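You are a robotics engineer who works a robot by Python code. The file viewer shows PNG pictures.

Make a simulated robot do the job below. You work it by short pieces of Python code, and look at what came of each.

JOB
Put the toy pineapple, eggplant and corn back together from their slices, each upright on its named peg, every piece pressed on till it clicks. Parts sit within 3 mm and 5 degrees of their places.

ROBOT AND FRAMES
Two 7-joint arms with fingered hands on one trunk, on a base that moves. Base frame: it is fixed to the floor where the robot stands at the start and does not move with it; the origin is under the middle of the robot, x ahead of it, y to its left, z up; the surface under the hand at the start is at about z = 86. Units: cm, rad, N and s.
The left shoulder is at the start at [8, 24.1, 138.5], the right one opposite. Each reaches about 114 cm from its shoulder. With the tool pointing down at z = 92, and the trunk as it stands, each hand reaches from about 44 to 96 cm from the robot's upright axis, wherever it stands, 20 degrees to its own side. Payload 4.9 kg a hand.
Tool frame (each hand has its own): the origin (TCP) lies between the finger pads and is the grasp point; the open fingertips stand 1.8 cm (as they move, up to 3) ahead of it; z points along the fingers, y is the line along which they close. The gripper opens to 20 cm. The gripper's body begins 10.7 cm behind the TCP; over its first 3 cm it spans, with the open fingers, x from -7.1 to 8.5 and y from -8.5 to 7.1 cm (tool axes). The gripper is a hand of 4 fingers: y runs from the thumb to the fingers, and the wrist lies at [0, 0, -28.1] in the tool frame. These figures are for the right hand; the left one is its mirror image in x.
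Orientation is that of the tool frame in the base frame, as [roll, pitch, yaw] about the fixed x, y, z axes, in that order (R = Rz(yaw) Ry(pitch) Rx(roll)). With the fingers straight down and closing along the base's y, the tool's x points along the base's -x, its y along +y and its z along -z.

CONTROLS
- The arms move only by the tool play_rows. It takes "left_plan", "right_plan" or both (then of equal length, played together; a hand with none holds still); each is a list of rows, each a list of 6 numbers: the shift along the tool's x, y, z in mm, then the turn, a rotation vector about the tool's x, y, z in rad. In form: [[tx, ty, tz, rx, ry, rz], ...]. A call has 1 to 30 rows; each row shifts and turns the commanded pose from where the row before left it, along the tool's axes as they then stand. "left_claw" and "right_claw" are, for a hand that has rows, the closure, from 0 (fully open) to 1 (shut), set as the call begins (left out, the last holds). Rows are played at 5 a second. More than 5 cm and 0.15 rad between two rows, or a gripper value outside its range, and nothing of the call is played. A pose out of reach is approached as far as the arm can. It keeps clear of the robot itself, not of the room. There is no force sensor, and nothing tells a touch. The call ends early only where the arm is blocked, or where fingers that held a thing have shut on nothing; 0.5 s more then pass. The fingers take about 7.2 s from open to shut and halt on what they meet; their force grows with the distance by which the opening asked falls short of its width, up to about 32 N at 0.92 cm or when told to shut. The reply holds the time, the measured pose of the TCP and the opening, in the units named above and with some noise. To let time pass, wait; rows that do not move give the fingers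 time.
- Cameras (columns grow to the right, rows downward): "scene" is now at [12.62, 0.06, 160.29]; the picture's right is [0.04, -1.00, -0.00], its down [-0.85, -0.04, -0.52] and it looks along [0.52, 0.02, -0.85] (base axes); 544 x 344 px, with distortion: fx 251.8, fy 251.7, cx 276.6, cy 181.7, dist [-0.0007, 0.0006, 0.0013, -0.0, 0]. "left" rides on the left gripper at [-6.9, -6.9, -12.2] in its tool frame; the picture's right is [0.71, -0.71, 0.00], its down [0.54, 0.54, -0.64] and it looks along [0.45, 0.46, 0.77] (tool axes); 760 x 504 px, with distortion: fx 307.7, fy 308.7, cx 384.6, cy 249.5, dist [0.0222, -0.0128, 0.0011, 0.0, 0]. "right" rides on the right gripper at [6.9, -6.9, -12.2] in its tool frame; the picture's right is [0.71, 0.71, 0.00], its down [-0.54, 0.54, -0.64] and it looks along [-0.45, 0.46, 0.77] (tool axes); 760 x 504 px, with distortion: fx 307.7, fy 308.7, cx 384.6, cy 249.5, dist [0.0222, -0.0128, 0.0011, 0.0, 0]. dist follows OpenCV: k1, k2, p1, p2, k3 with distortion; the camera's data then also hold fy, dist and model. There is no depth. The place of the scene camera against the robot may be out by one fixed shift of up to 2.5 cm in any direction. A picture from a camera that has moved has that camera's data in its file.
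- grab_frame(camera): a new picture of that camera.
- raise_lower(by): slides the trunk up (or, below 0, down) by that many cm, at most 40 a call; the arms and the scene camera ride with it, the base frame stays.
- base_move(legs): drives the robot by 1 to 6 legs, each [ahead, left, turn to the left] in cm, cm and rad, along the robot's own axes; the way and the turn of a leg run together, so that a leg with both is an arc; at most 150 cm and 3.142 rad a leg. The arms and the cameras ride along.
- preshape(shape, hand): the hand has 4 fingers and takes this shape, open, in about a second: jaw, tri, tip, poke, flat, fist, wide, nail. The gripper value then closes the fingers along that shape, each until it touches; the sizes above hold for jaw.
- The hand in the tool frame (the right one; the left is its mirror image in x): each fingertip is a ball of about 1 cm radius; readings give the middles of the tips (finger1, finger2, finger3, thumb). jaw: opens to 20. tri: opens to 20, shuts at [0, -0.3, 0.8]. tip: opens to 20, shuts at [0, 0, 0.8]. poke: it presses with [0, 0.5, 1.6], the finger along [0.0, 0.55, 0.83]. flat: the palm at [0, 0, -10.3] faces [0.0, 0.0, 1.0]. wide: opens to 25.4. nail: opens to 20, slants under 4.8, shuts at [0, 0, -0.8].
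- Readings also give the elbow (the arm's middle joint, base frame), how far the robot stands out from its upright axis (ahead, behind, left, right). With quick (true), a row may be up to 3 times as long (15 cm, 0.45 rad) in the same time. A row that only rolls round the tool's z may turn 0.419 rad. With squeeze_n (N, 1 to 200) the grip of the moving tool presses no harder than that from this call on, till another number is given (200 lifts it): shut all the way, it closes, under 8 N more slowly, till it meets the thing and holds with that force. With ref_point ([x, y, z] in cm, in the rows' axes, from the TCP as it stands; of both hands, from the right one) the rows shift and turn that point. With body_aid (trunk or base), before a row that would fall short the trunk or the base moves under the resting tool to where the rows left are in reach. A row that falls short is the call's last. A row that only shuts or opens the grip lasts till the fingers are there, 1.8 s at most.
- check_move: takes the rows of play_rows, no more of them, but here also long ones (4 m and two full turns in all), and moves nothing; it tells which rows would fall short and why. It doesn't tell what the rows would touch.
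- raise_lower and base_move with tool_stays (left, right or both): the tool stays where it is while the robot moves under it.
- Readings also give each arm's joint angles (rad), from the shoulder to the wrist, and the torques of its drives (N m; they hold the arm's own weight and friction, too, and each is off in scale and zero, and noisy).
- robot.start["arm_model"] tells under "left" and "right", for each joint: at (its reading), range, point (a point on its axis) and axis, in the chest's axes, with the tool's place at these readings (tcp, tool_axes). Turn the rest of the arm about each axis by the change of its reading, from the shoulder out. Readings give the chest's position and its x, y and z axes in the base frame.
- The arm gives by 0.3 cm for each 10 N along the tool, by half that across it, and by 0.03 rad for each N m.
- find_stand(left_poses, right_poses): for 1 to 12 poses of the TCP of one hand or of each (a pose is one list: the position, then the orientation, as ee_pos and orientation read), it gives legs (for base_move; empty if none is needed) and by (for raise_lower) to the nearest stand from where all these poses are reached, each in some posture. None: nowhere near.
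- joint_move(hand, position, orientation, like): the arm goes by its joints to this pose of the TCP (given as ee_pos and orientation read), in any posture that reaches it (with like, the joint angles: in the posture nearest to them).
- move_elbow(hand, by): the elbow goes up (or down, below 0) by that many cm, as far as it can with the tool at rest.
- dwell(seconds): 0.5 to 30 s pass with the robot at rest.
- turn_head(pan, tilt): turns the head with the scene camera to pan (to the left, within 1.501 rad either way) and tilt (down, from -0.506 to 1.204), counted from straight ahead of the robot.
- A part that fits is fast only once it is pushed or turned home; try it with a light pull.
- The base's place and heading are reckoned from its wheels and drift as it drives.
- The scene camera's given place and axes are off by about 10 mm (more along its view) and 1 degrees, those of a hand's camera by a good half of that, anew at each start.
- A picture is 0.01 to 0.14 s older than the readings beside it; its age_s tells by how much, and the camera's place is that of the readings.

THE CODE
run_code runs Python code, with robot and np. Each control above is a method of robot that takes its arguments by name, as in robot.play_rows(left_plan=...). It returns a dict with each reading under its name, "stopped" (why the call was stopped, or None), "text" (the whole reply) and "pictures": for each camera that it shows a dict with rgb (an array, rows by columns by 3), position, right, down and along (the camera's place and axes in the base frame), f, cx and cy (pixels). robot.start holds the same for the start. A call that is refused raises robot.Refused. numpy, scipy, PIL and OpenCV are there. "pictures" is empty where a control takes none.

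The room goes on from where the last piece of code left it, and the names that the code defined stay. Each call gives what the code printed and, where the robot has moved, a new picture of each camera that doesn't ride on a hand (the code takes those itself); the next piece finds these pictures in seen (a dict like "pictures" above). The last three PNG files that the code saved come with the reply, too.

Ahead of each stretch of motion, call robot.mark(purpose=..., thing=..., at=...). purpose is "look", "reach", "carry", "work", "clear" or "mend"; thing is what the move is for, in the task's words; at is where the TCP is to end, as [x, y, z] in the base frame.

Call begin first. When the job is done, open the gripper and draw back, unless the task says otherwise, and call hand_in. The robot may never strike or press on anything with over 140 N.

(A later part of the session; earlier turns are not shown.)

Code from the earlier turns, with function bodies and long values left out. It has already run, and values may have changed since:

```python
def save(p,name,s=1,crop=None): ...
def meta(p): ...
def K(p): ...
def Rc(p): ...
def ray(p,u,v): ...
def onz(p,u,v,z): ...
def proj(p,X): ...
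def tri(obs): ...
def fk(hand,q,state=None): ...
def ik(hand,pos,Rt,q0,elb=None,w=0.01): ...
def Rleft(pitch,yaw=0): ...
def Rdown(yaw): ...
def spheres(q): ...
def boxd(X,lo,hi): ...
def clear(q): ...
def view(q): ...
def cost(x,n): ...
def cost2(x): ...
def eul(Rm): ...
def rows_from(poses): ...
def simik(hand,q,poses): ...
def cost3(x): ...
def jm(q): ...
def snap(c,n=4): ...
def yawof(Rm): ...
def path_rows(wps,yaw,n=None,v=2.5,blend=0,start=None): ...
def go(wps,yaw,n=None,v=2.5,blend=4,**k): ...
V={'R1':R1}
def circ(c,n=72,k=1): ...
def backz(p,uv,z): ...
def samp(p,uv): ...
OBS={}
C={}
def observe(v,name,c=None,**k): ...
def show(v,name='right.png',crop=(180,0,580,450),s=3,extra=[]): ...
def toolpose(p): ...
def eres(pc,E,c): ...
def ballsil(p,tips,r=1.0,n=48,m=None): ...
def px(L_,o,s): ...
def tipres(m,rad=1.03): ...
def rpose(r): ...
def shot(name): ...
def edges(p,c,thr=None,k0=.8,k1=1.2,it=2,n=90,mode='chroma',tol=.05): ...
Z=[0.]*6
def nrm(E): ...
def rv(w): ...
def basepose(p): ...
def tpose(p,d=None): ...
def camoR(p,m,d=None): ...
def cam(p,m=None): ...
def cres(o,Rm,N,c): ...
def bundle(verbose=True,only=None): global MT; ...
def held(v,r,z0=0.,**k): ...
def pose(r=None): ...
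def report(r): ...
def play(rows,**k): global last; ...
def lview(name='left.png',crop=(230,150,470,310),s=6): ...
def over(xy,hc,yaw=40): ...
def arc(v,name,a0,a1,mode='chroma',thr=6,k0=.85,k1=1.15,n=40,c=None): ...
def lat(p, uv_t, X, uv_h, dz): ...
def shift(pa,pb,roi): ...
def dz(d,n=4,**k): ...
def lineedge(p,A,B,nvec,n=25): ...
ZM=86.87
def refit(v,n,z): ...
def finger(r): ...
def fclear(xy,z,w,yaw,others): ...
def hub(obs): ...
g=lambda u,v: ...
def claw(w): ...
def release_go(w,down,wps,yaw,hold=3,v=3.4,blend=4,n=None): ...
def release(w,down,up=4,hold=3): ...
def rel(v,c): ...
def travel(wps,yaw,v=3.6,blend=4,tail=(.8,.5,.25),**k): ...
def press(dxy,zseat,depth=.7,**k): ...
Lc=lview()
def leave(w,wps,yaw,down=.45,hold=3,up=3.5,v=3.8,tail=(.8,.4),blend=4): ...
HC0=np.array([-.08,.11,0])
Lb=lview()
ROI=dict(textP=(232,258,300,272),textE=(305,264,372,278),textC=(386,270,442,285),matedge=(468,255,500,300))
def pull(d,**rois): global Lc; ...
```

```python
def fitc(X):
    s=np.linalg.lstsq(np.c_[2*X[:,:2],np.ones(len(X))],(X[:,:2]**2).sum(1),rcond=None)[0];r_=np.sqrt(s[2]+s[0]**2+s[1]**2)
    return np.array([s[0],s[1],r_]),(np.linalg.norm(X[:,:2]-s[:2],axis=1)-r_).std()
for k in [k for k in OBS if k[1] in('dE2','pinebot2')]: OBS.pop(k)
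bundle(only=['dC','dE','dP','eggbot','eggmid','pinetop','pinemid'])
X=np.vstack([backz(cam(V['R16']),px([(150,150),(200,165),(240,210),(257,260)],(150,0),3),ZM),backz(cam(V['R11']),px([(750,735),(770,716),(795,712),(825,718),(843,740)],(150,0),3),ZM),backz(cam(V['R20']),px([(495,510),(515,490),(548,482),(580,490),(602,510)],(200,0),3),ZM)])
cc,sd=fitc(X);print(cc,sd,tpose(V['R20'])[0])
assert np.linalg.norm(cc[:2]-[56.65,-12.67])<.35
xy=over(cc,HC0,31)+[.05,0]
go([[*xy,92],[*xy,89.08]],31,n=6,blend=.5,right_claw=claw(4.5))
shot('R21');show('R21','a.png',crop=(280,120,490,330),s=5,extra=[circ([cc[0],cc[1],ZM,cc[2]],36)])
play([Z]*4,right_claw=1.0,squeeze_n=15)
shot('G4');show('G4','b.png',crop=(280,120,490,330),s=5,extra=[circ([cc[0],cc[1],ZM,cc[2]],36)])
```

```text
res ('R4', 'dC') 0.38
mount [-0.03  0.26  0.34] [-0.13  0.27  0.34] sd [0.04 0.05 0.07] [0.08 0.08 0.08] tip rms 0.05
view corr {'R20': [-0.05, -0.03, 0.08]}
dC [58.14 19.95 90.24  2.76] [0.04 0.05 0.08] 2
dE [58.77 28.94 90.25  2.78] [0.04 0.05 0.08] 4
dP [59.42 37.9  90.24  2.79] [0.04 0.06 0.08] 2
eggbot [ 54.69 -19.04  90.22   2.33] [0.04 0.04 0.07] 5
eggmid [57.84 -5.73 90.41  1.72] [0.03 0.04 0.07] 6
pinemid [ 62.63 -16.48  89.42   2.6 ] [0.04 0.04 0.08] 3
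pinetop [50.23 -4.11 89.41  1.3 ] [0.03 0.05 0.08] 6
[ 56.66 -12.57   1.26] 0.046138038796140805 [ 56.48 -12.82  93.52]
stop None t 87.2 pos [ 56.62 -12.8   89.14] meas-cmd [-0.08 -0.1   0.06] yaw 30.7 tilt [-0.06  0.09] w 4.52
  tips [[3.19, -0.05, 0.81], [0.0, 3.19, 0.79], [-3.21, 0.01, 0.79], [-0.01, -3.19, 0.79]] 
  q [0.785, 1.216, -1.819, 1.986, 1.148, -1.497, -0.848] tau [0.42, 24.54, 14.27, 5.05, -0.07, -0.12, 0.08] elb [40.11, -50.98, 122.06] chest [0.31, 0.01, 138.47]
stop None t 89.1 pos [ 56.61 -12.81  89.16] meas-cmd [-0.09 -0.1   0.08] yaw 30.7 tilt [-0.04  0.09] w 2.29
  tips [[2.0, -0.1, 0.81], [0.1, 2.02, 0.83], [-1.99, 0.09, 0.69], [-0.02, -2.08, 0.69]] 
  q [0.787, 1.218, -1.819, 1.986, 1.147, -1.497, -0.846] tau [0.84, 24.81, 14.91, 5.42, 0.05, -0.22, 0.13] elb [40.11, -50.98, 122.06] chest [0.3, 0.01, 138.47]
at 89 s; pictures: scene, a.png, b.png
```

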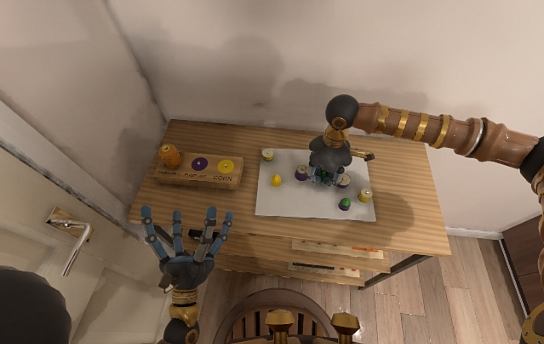

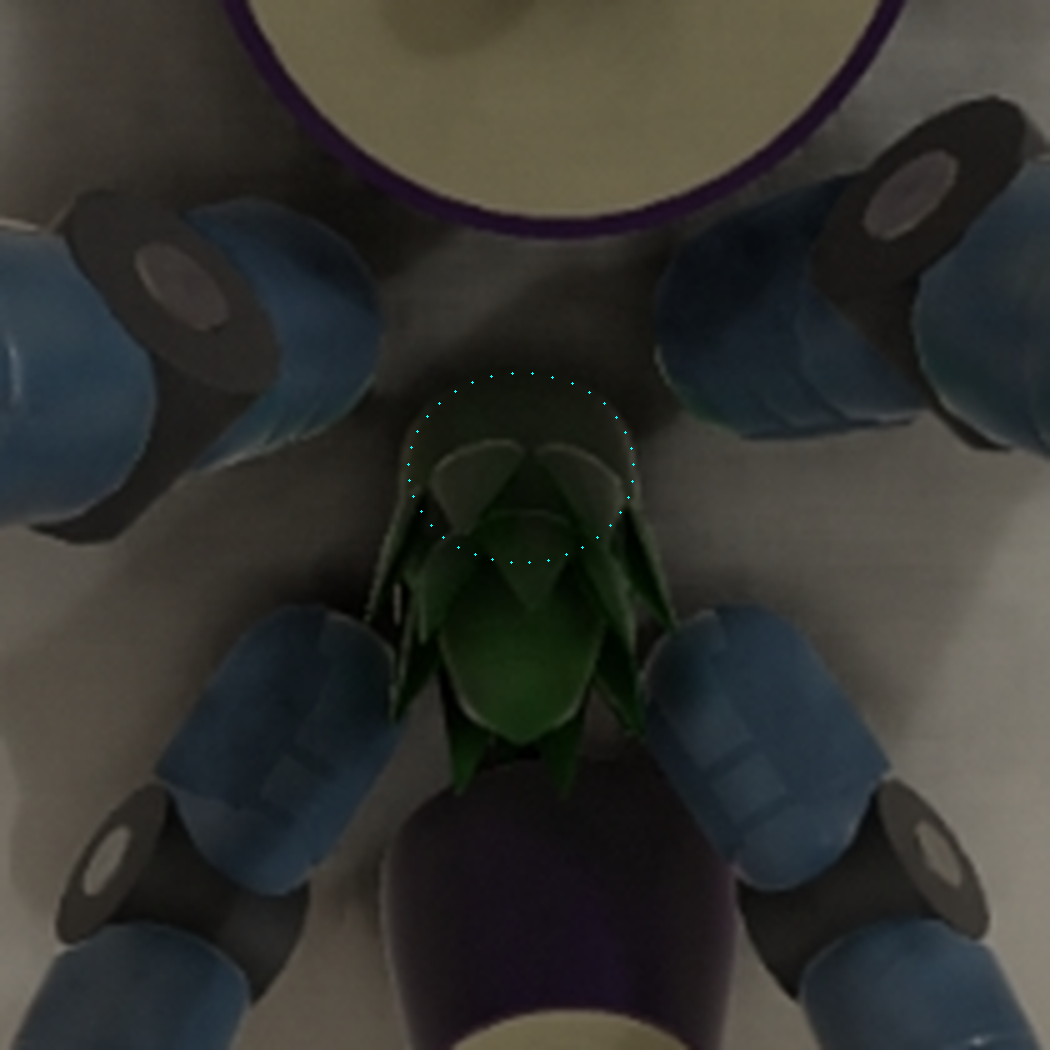

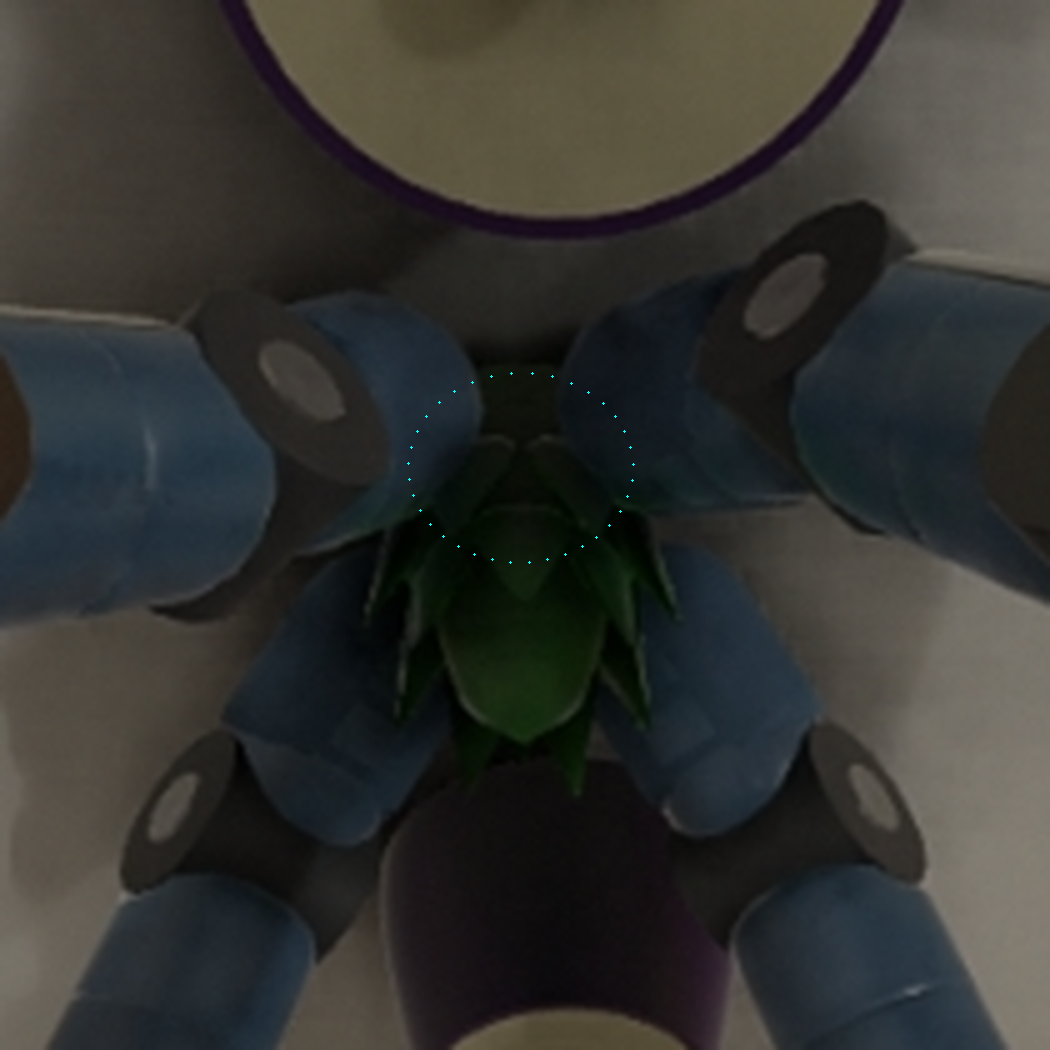

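```python
ZM=86.96
robot.mark(purpose='carry',thing='pineapple crown',at=[59.35,37.9,99.55])
hc=np.array([-.07,.07,0]);xy=over([59.3,38.02],hc);p0=pose()[0]
travel([[p0[0],p0[1],98.5],[*xy,105],[*xy,100.85]],40)
shot('R22');C['dE2']=C['dE'].copy();c=observe('R22','dE2');t,Rm=tpose(V['R22']);print('held-dE',(t+Rm@hc-c[:3]),shift(V['G4'],V['R22'],(360,215,410,268)))
show('R22',crop=(230,0,540,330),extra=[circ([c[0]+.63,c[1]+9,90.24,2.79])]);lview(crop=(220,130,400,290),s=7)
```

```text
stop None t 95.5 pos [ 59.15  37.91 100.85] meas-cmd [-0.14 -0.01 -0.  ] yaw 39.8 tilt [ 0.05 -0.08] w 2.26
  tips [[1.78, 0.03, 0.77], [0.05, 1.99, 0.88], [-1.93, -0.01, 0.76], [-0.02, -2.08, 0.69]] 
  q [-0.433, 1.393, -1.47, 0.934, 1.365, -1.543, -0.904] tau [0.9, 40.57, 12.71, 2.45, 0.1, -0.16, 0.25] elb [46.31, -1.98, 131.18] chest [0.33, 0.38, 138.55]
R22 dE2 [58.63 29.05 90.25  2.78] 44 0.005
held-dE [ 0.53  8.96 10.6 ] [-0.61  0.34]
at 96 s; pictures: scene, right.png, left.png
```

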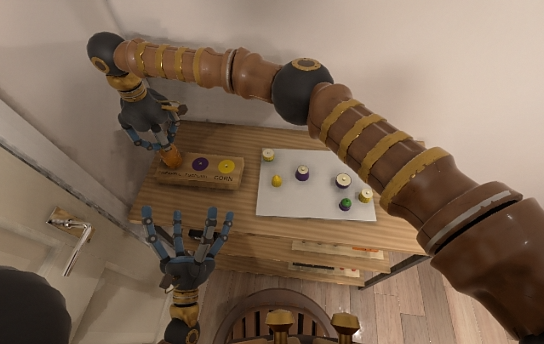

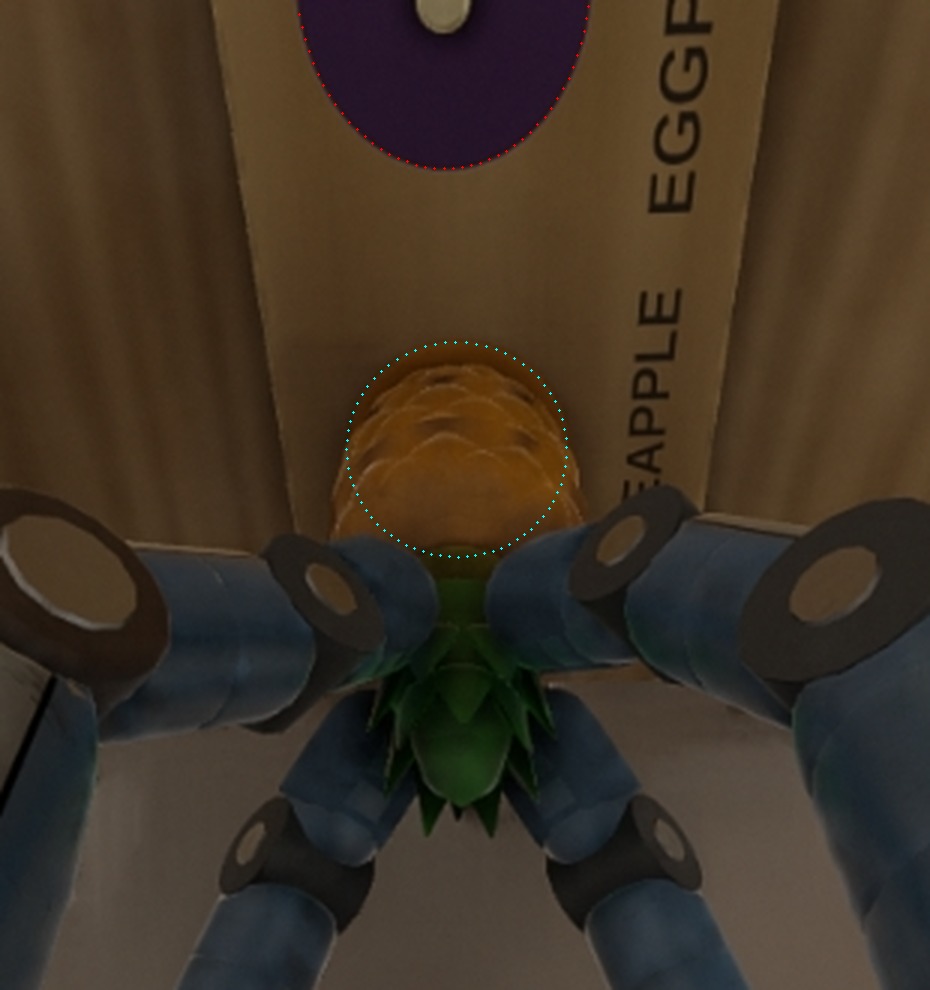

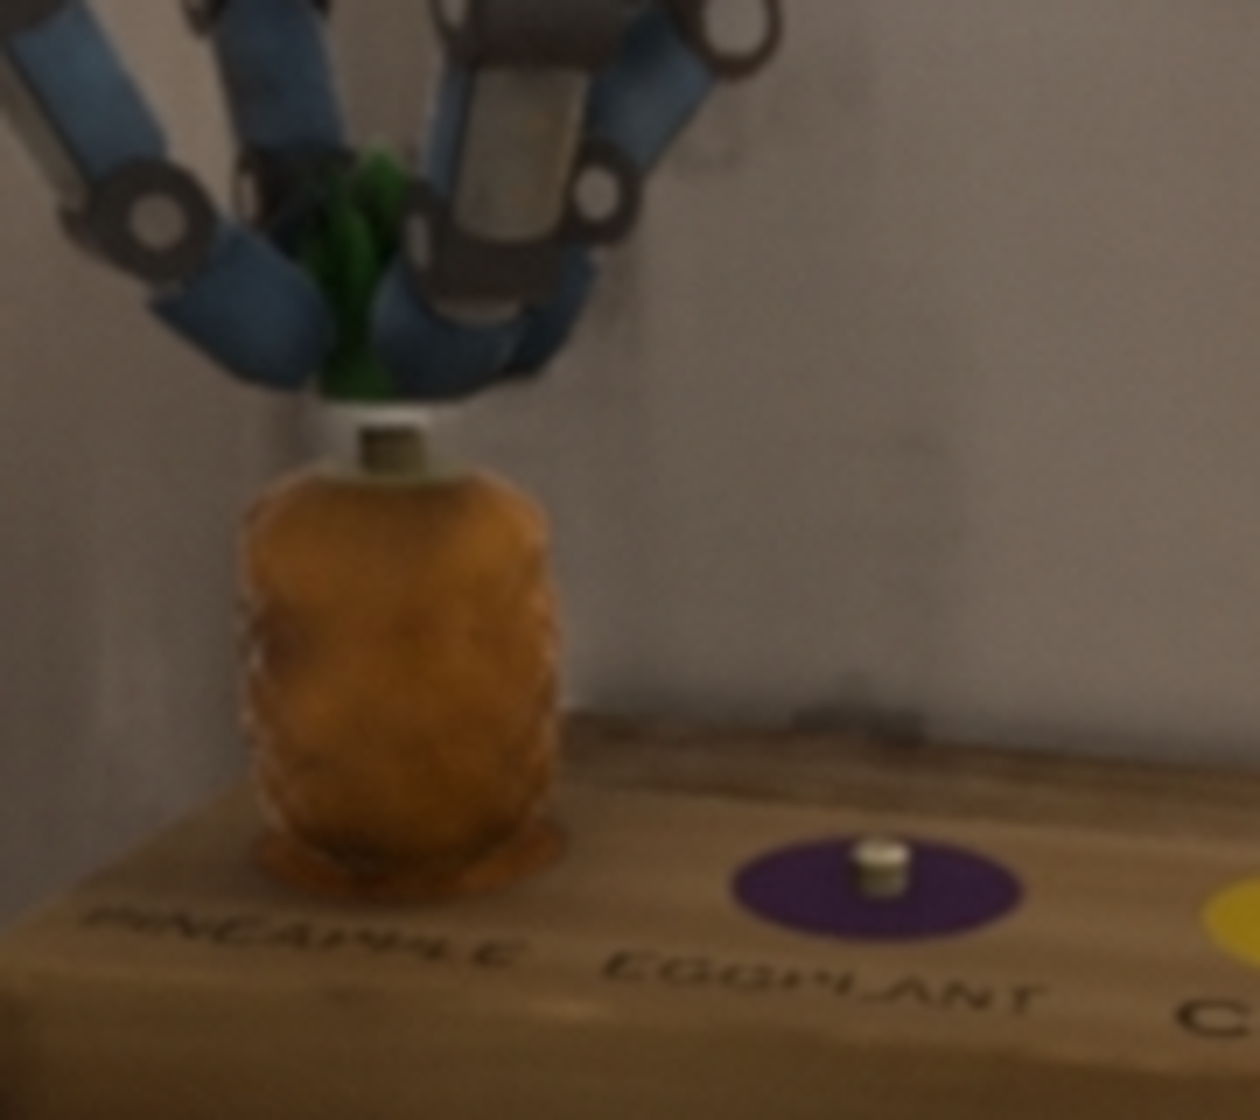

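```python
robot.mark(purpose='work',thing='press pineapple crown on',at=[59.3,37.95,99.55])
press([.05,.02],99.55,squeeze_n=20)
shot('R23');c=observe('R23','dE2');print(shift(V['R22'],V['R23'],(360,215,410,268)))
show('R23',crop=(230,0,540,330));Lb=lview(crop=(220,130,400,290),s=7)
```

```text
stop None t 97.5 pos [59.19 38.   99.42] meas-cmd [-0.15  0.06  0.57] yaw 39.9 tilt [0.09 0.06] w 2.31
  tips [[1.89, -0.04, 0.7], [0.05, 1.99, 0.88], [-2.03, -0.09, 0.71], [-0.05, -1.91, 0.73]] 
  q [-0.442, 1.374, -1.468, 0.909, 1.353, -1.525, -0.92] tau [2.31, 32.22, 8.96, -0.1, -0.81, -0.15, 0.24] elb [45.89, -1.77, 130.21] chest [0.17, 0.32, 138.57]
R23 dE2 [58.61 29.06 90.25  2.77] 43 0.004
[0.06 0.79]
at 98 s; pictures: scene, right.png, left.png
```

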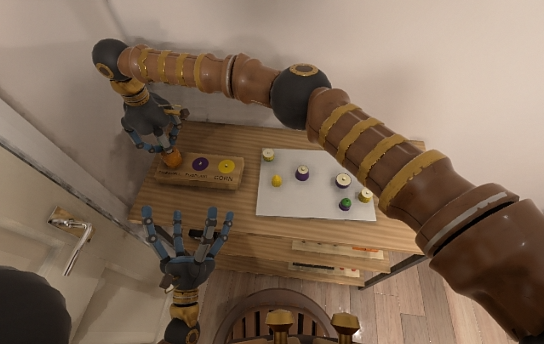

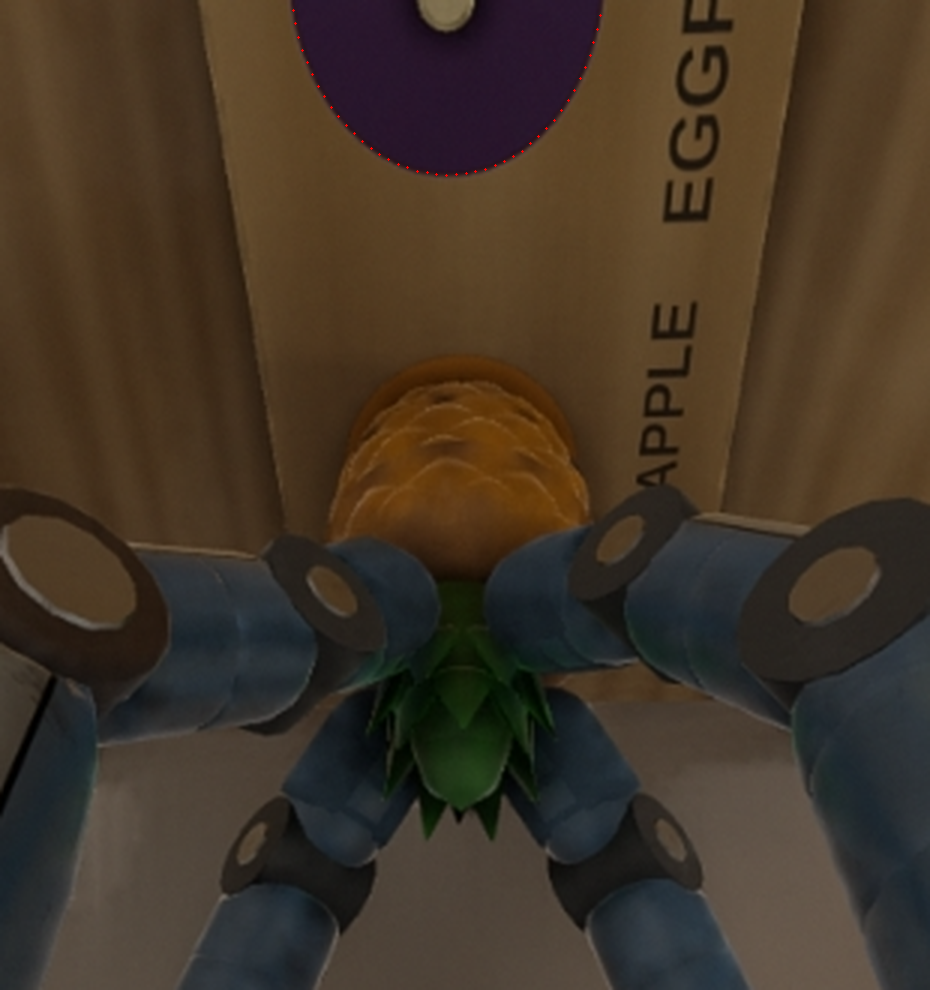

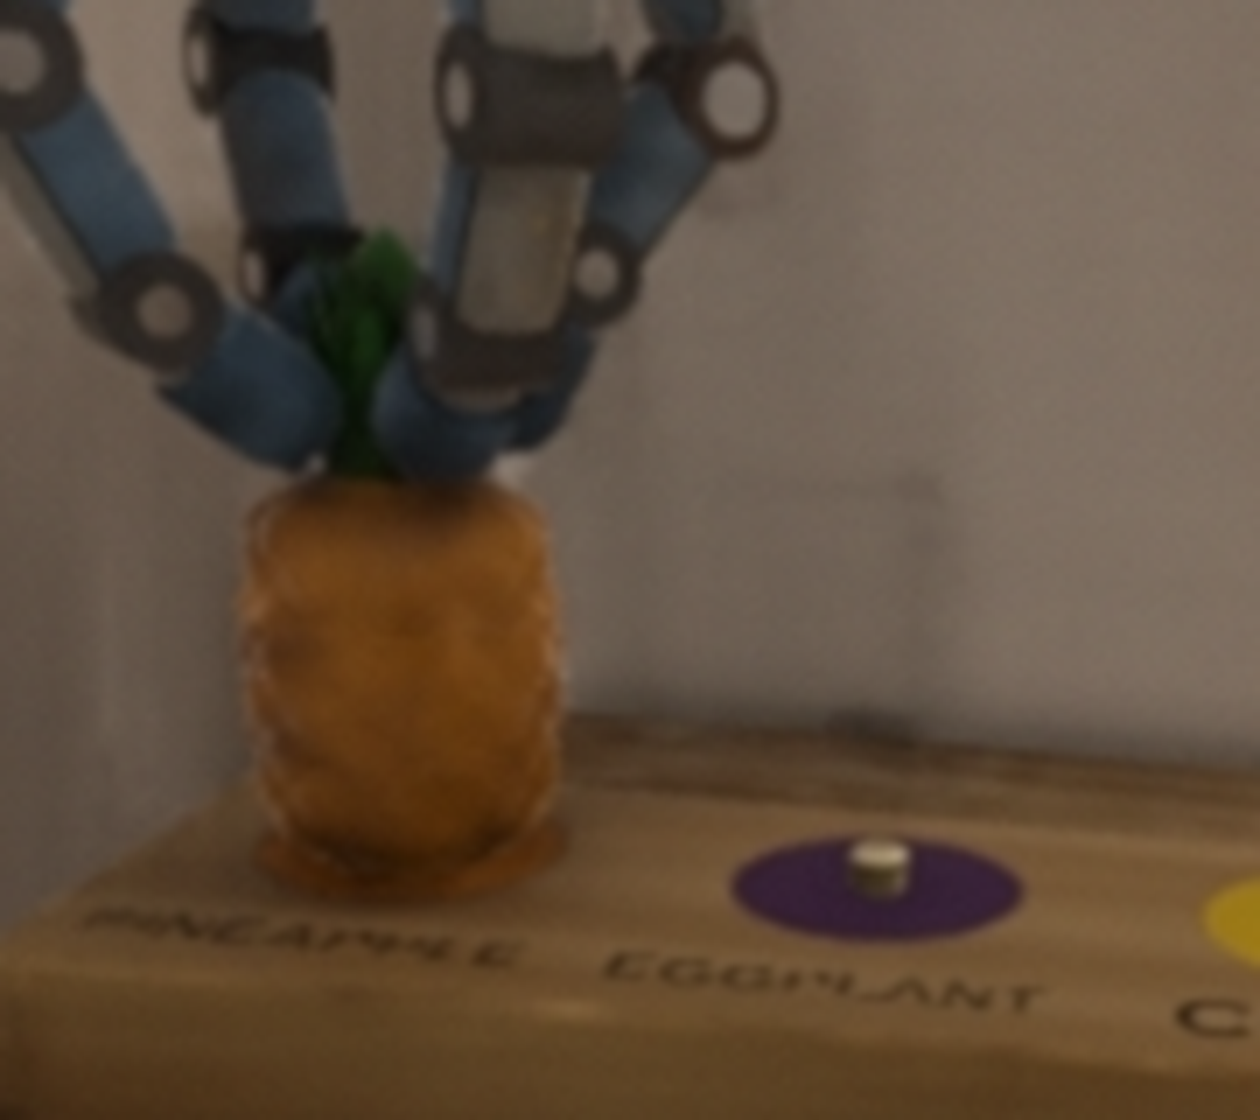

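```python
robot.mark(purpose='work',thing='light pull on pineapple crown',at=[59.3,37.95,99.9])
pull(1.05,piece=(262,160,284,190),lower=(254,205,304,256))
```

```text
stop None t 98.8 pos [59.3  37.89 99.64] meas-cmd [-0.05 -0.05 -0.26] yaw 39.7 tilt [ 0.04 -0.02] w 2.29
  tips [[1.89, -0.04, 0.7], [0.05, 1.99, 0.88], [-2.03, -0.09, 0.71], [0.02, -1.96, 0.75]] 
  q [-0.435, 1.375, -1.466, 0.925, 1.349, -1.534, -0.911] tau [0.82, 44.25, 14.03, 2.72, 0.06, -0.47, 0.17] elb [46.12, -2.02, 130.39] chest [0.4, 0.3, 138.49]
{'piece': [0.73, -1.81], 'lower': [0.79, -1.48], 'textP': [0.58, -1.61], 'textE': [0.5, -0.77], 'textC': [0.6, -0.12], 'matedge': [0.18, 0.08]}
at 99 s; pictures: scene, left.png
```

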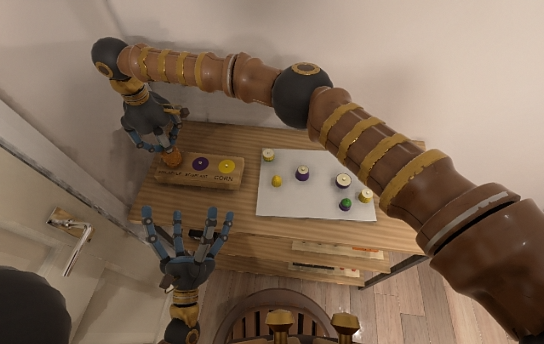

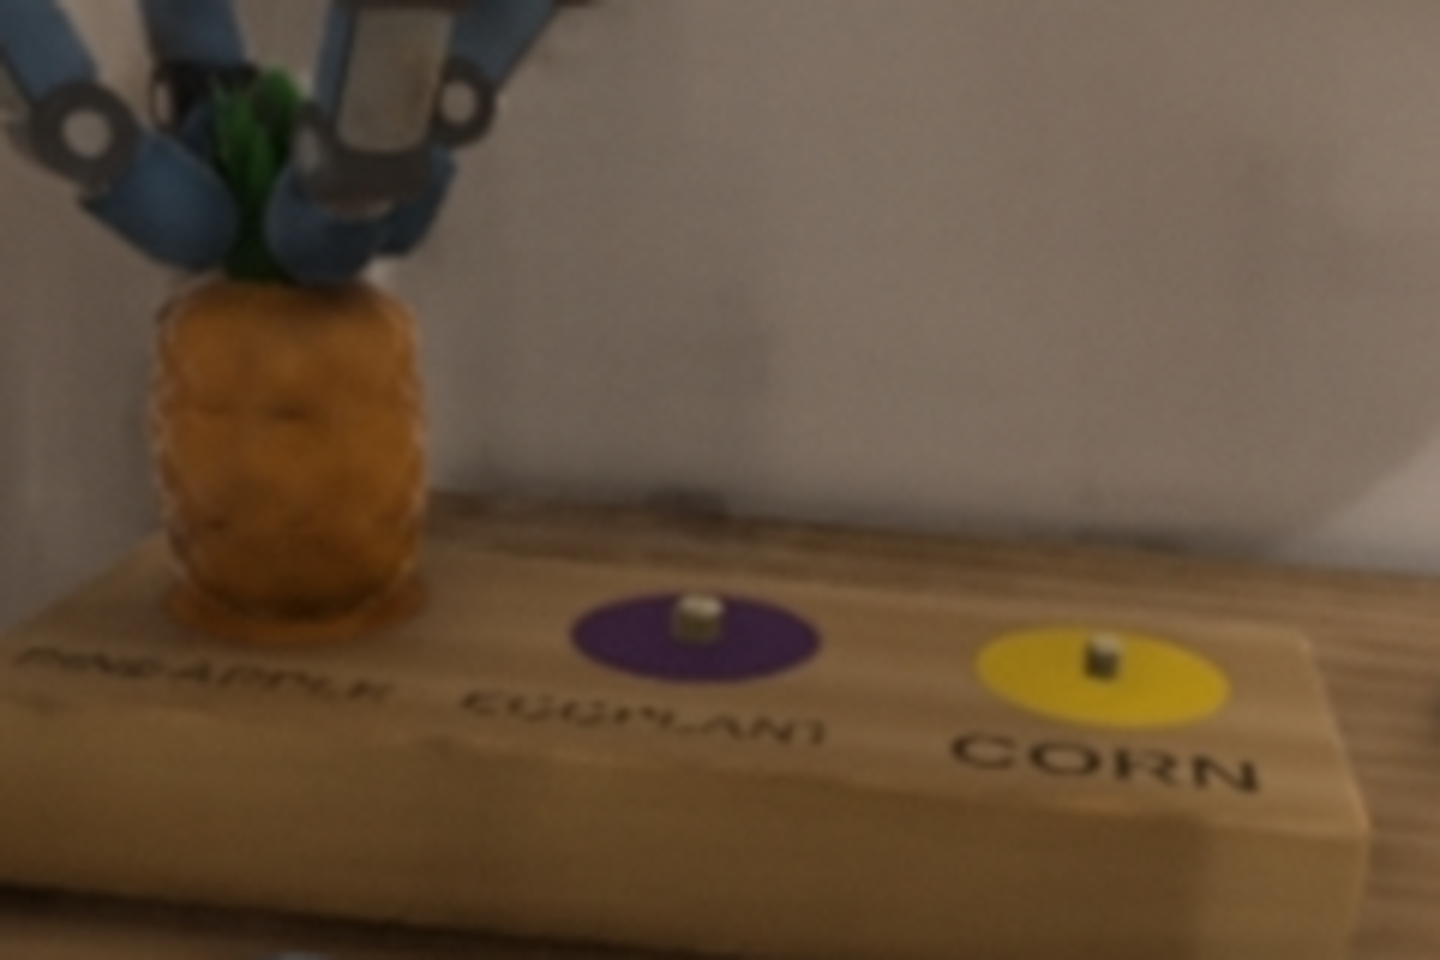

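```python
robot.mark(purpose='clear',thing='pineapple crown',at=[59.3,37.95,99.5])
dz(-.4,2)
xy=over(C['eggbot'],HC0,30)
robot.mark(purpose='reach',thing='eggplant bottom slice',at=[54.7,-19.1,89.85])
leave(6.5,[[58.8,31,106],[*xy,98.5],[*xy,93.8]],30,down=0,hold=3,up=4.5)
shot('R24');c=observe('R24','eggbot',mode='raw');print(rel('R24',c));observe('R24','eggmid',mode='raw')
show('R24',crop=(200,0,650,400));lview()
```

```text
stop None t 99.6 pos [59.26 37.98 99.45] meas-cmd [-0.08  0.03 -0.05] yaw 39.7 tilt [0.24 0.06] w 2.33
  tips [[1.9, -0.11, 0.65], [0.05, 1.99, 0.88], [-2.03, -0.09, 0.71], [0.02, -1.96, 0.75]] 
  q [-0.436, 1.374, -1.466, 0.923, 1.347, -1.531, -0.911] tau [0.85, 41.56, 12.65, 2.76, -0.01, -0.68, 0.19] elb [46.02, -1.64, 129.96] chest [0.38, 0.31, 138.5]
stop None t 107.4 pos [ 54.59 -19.16  93.89] meas-cmd [-0.08  0.02  0.09] yaw 30.0 tilt [-0.03 -0.09] w 6.45
  tips [[4.22, 0.07, 0.84], [0.05, 4.17, 0.74], [-4.14, 0.02, 0.79], [-0.05, -4.23, 0.83]] 
  q [0.949, 1.265, -1.785, 2.115, 1.197, -1.555, -0.89] tau [0.48, 24.22, 15.06, 4.23, -0.09, -0.33, 0.22] elb [35.9, -56.06, 124.38] chest [0.33, -0.11, 138.46]
R24 eggbot [ 54.69 -19.    90.22   2.33] 90 0.006
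[ 0.1   0.15 -3.67]
R24 eggmid [57.84 -5.71 90.41  1.71] 87 0.019
at 107 s; pictures: scene, right.png, left.png
```

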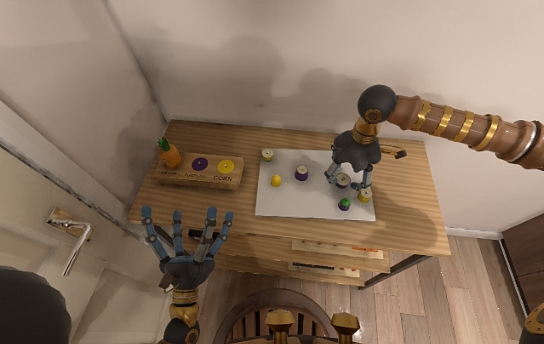

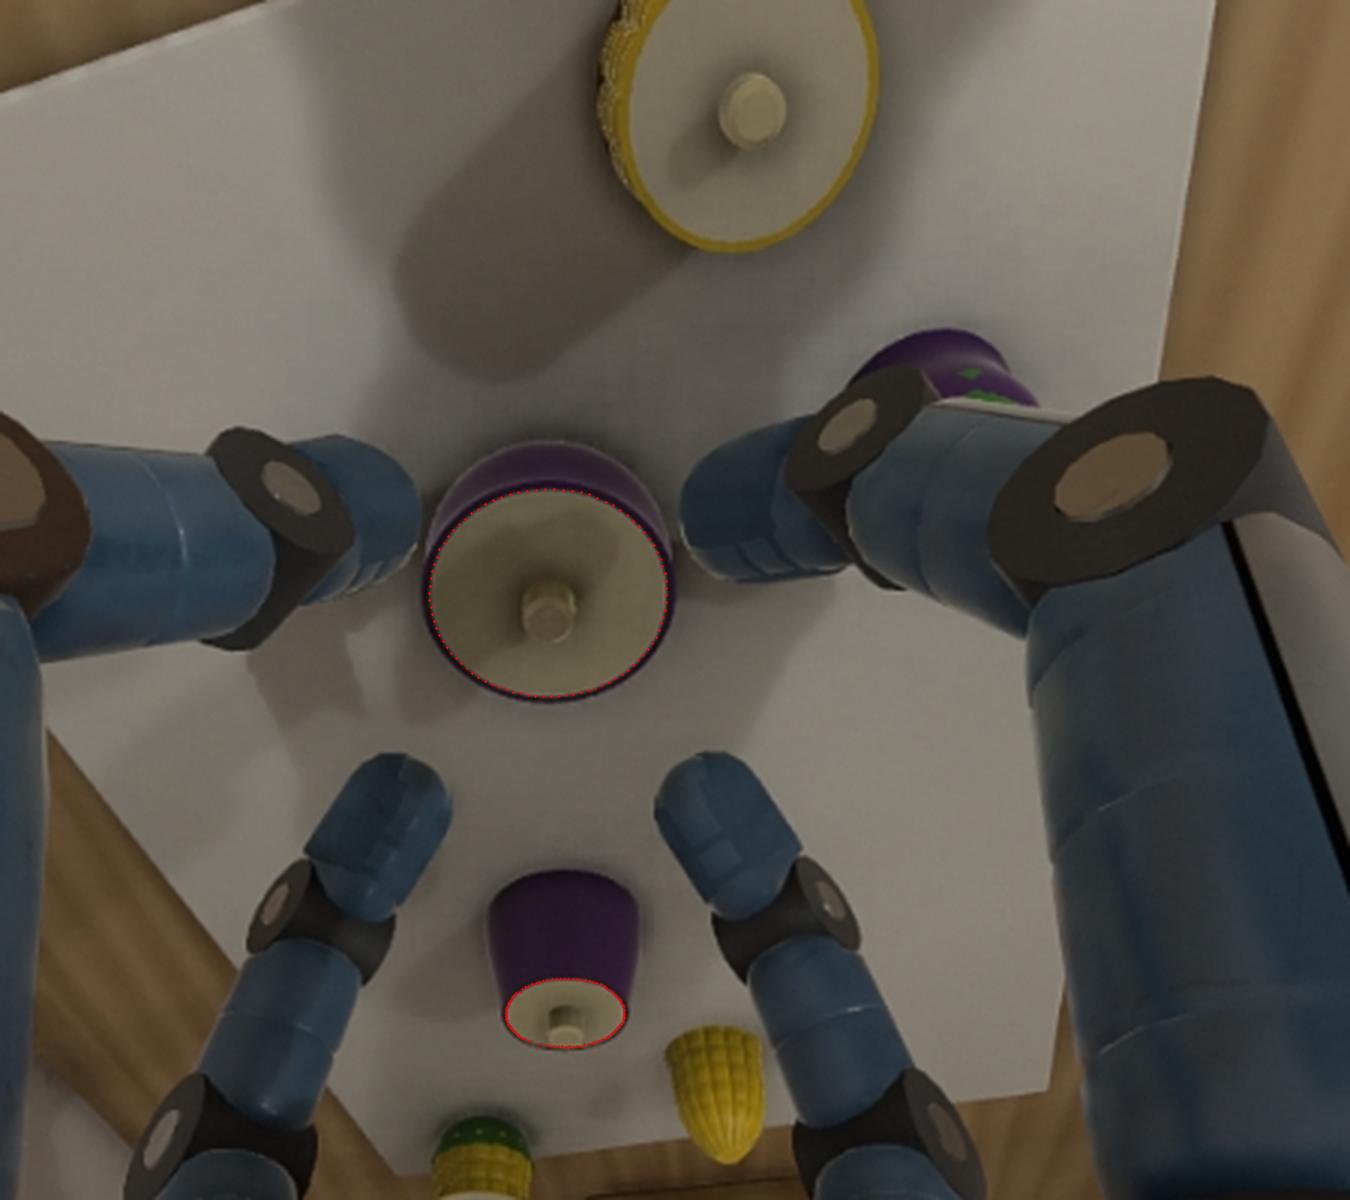

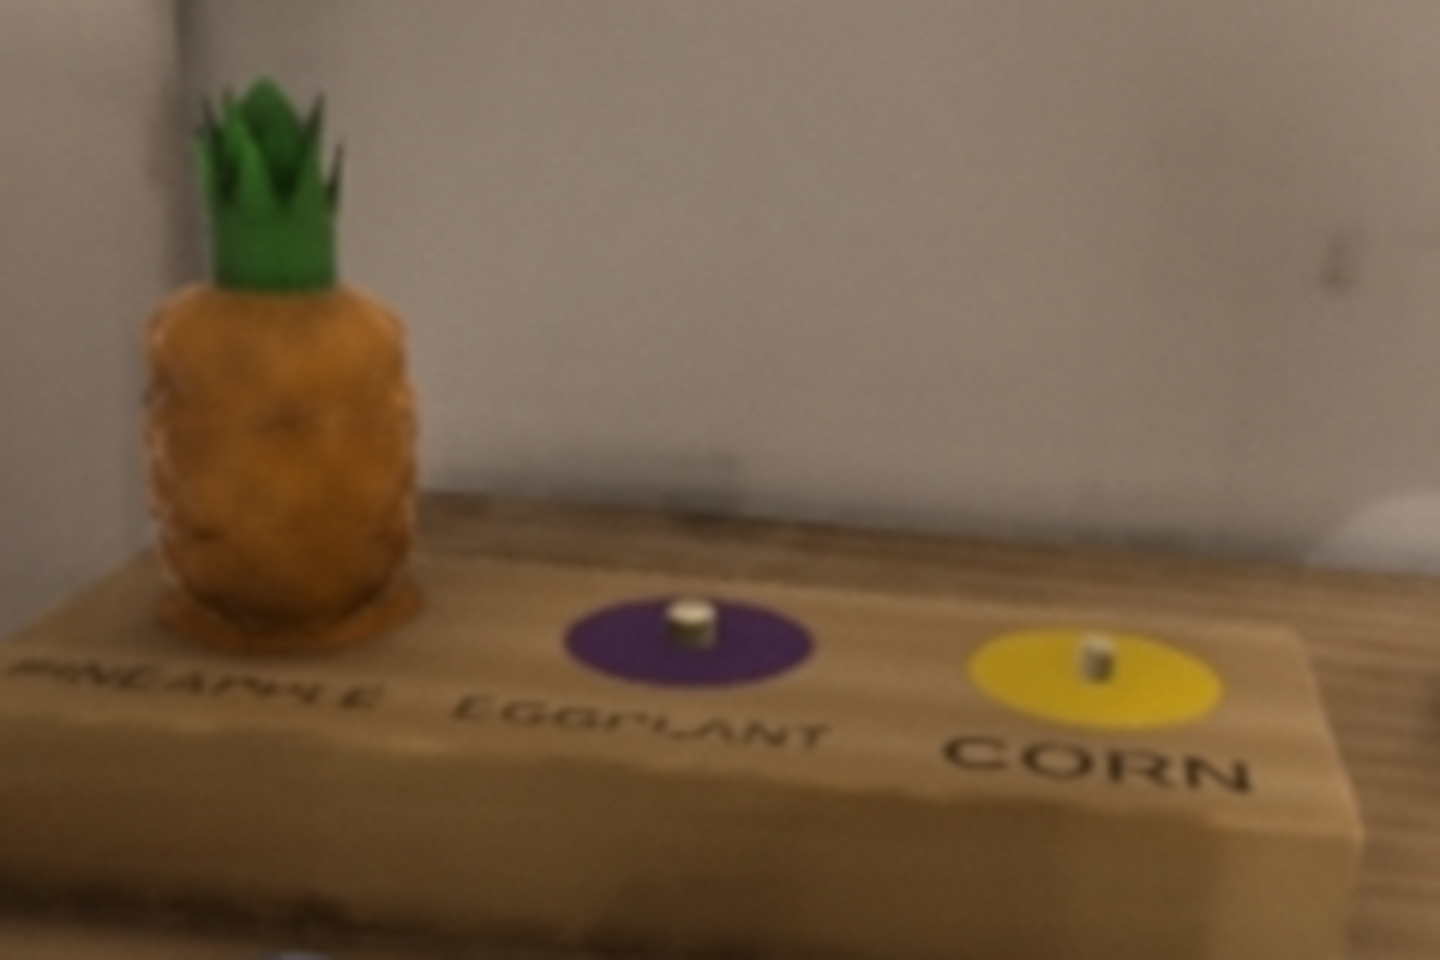

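```python
xy=pose()[0][:2]+[.04,.02]
go([[*xy,92.3],[*xy,89.85]],28,n=6,blend=.5)
shot('R25');c=observe('R25','eggbot',mode='raw');print(rel('R25',c))
assert np.linalg.norm(rel('R25',c)[:2])<.4
play([Z]*4,right_claw=1.0,squeeze_n=20)
shot('G5');hc,ax=held('G5',2.33,.35,mode='raw');show('G5',crop=(200,0,650,400))
```

```text
stop None t 108.9 pos [ 54.49 -19.16  89.98] meas-cmd [-0.22 -0.01  0.13] yaw 27.9 tilt [-0.09 -0.09] w 6.45
  tips [[4.22, 0.07, 0.84], [0.05, 4.17, 0.74], [-4.14, 0.02, 0.79], [-0.05, -4.23, 0.83]] 
  q [0.953, 1.227, -1.845, 2.077, 1.138, -1.511, -0.871] tau [0.78, 23.91, 14.44, 5.33, 0.06, -0.05, 0.19] elb [35.47, -55.92, 122.36] chest [0.24, -0.08, 138.52]
R25 eggbot [ 54.64 -19.04  90.22   2.33] 90 0.005
[0.15 0.13 0.23]
stop None t 110.9 pos [ 54.63 -19.15  89.93] meas-cmd [-0.08  0.    0.08] yaw 27.9 tilt [-0.03  0.03] w 4.67
  tips [[3.11, -0.04, 0.73], [-0.01, 3.18, 0.77], [-3.05, -0.01, 0.73], [0.01, -3.1, 0.73]] 
  q [0.951, 1.227, -1.845, 2.075, 1.136, -1.511, -0.873] tau [0.03, 24.19, 13.14, 5.31, 0.02, -0.36, 0.22] elb [35.47, -55.92, 122.36] chest [0.24, -0.08, 138.52]
held G5 centre(tool) [-0.01  0.04 -0.4 ] axis(tool,deg) [-0.05  0.17] | world [ 54.62 -19.11  90.33] [-0.06  0.2 ] 90 0.1
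at 111 s; pictures: scene, right.png
```

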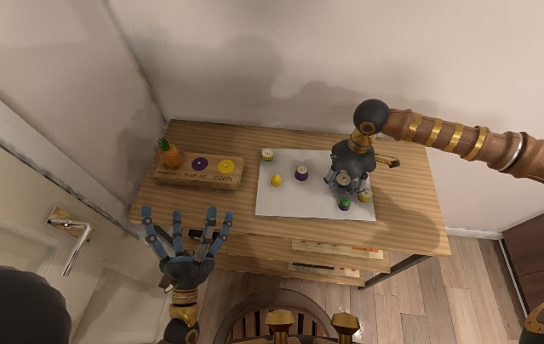

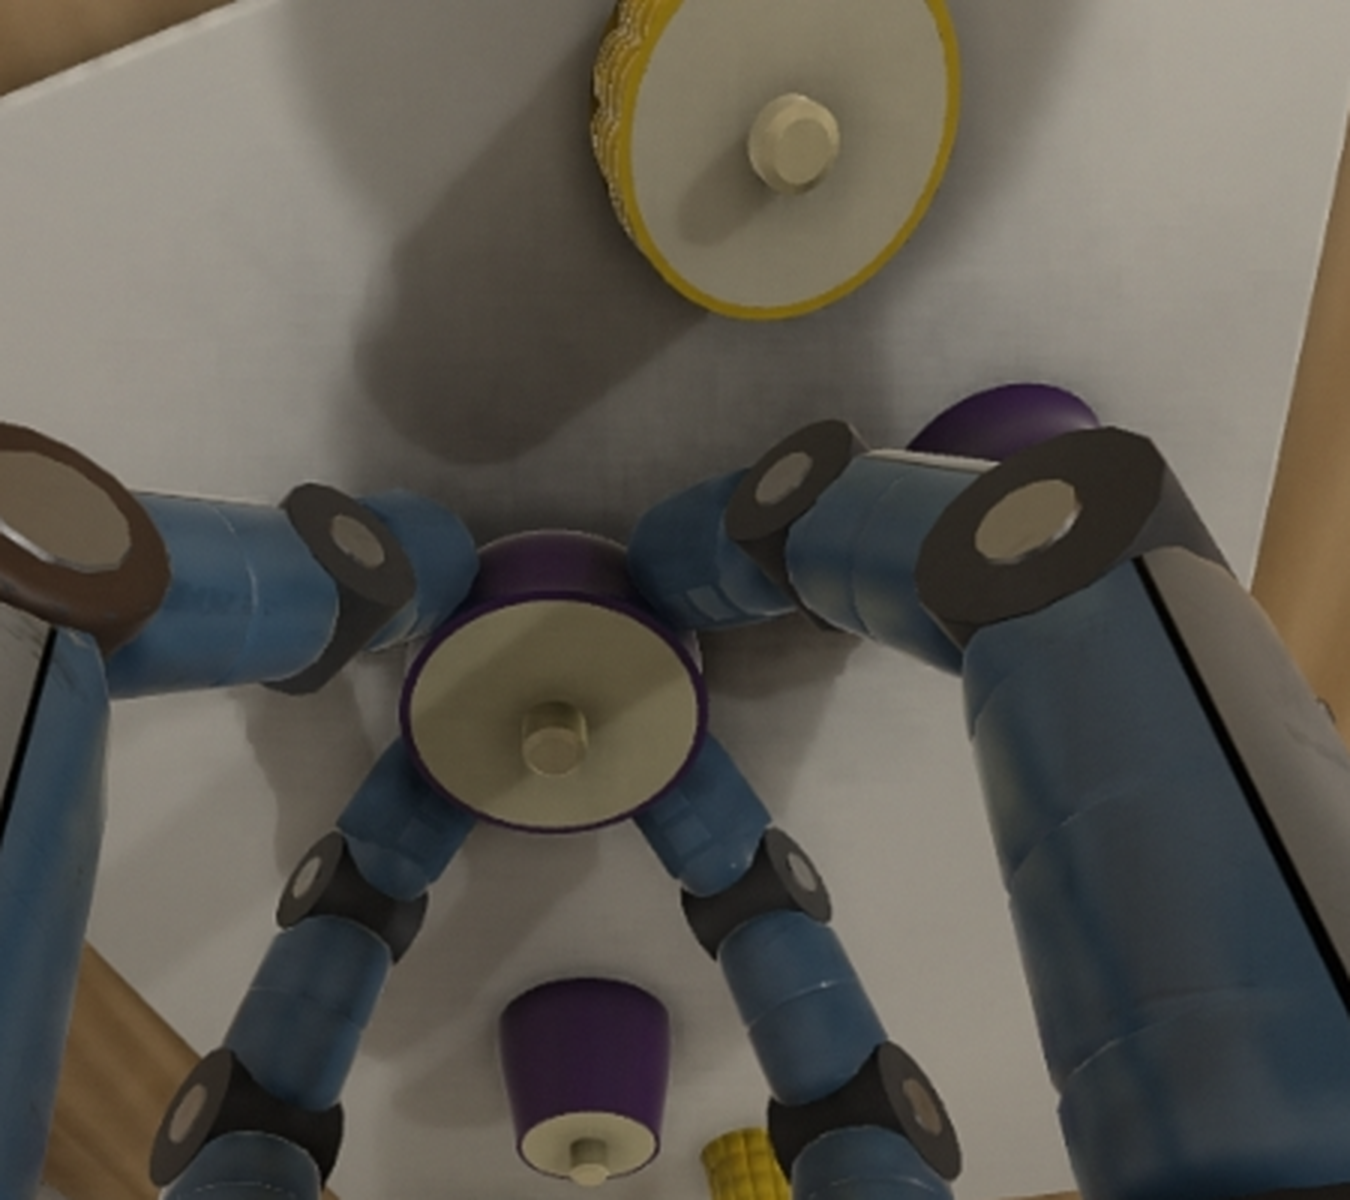

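```python
robot.mark(purpose='carry',thing='eggplant bottom slice',at=[58.7,29.0,93.05])
xy=over([58.72,29.03],hc);p0=pose()[0]
travel([[p0[0],p0[1],99],[*xy,99],[*xy,94.35]],40)
shot('R26');hc,ax=held('R26',2.33,.35,mode='raw');C['dC2']=C['dC'].copy();c=observe('R26','dC2',thr=12);t,Rm=tpose(V['R26']);print('held-dC',(t+Rm@hc-c[:3]))
arc('R26','dE2',-130,-60,c=np.array([c[0]+.62,c[1]+8.98,90.25,2.78]))
show('R26',crop=(230,0,540,400),extra=[circ([c[0]+.62,c[1]+8.98,90.24,2.79])]);lview()
```

```text
stop None t 116.7 pos [58.56 28.98 94.53] meas-cmd [-0.18 -0.01  0.18] yaw 39.7 tilt [ 0.1  -0.19] w 4.67
  tips [[3.13, -0.14, 0.73], [0.0, 3.19, 0.67], [-3.05, -0.01, 0.73], [0.01, -3.1, 0.73]] 
  q [-0.201, 1.285, -1.532, 1.244, 1.285, -1.517, -0.815] tau [-0.19, 36.58, 14.16, 4.05, -0.08, -0.12, 0.14] elb [49.33, -11.51, 126.22] chest [0.23, 0.29, 138.59]
held R26 centre(tool) [-0.03  0.04 -0.4 ] axis(tool,deg) [-0.05  0.19] | world [58.56 29.03 94.93] [ 0.02 -0.01] 90 0.09
R26 dC2 [58.07 20.04 90.24  2.75] 45 0.008
held-dC [0.49 8.99 4.68]
arc R26 dE2 40 [ 0.01  0.    0.01  0.    0.   -0.01 -0.01  0.01 -0.   -0.  ]
at 117 s; pictures: scene, right.png, left.png
```

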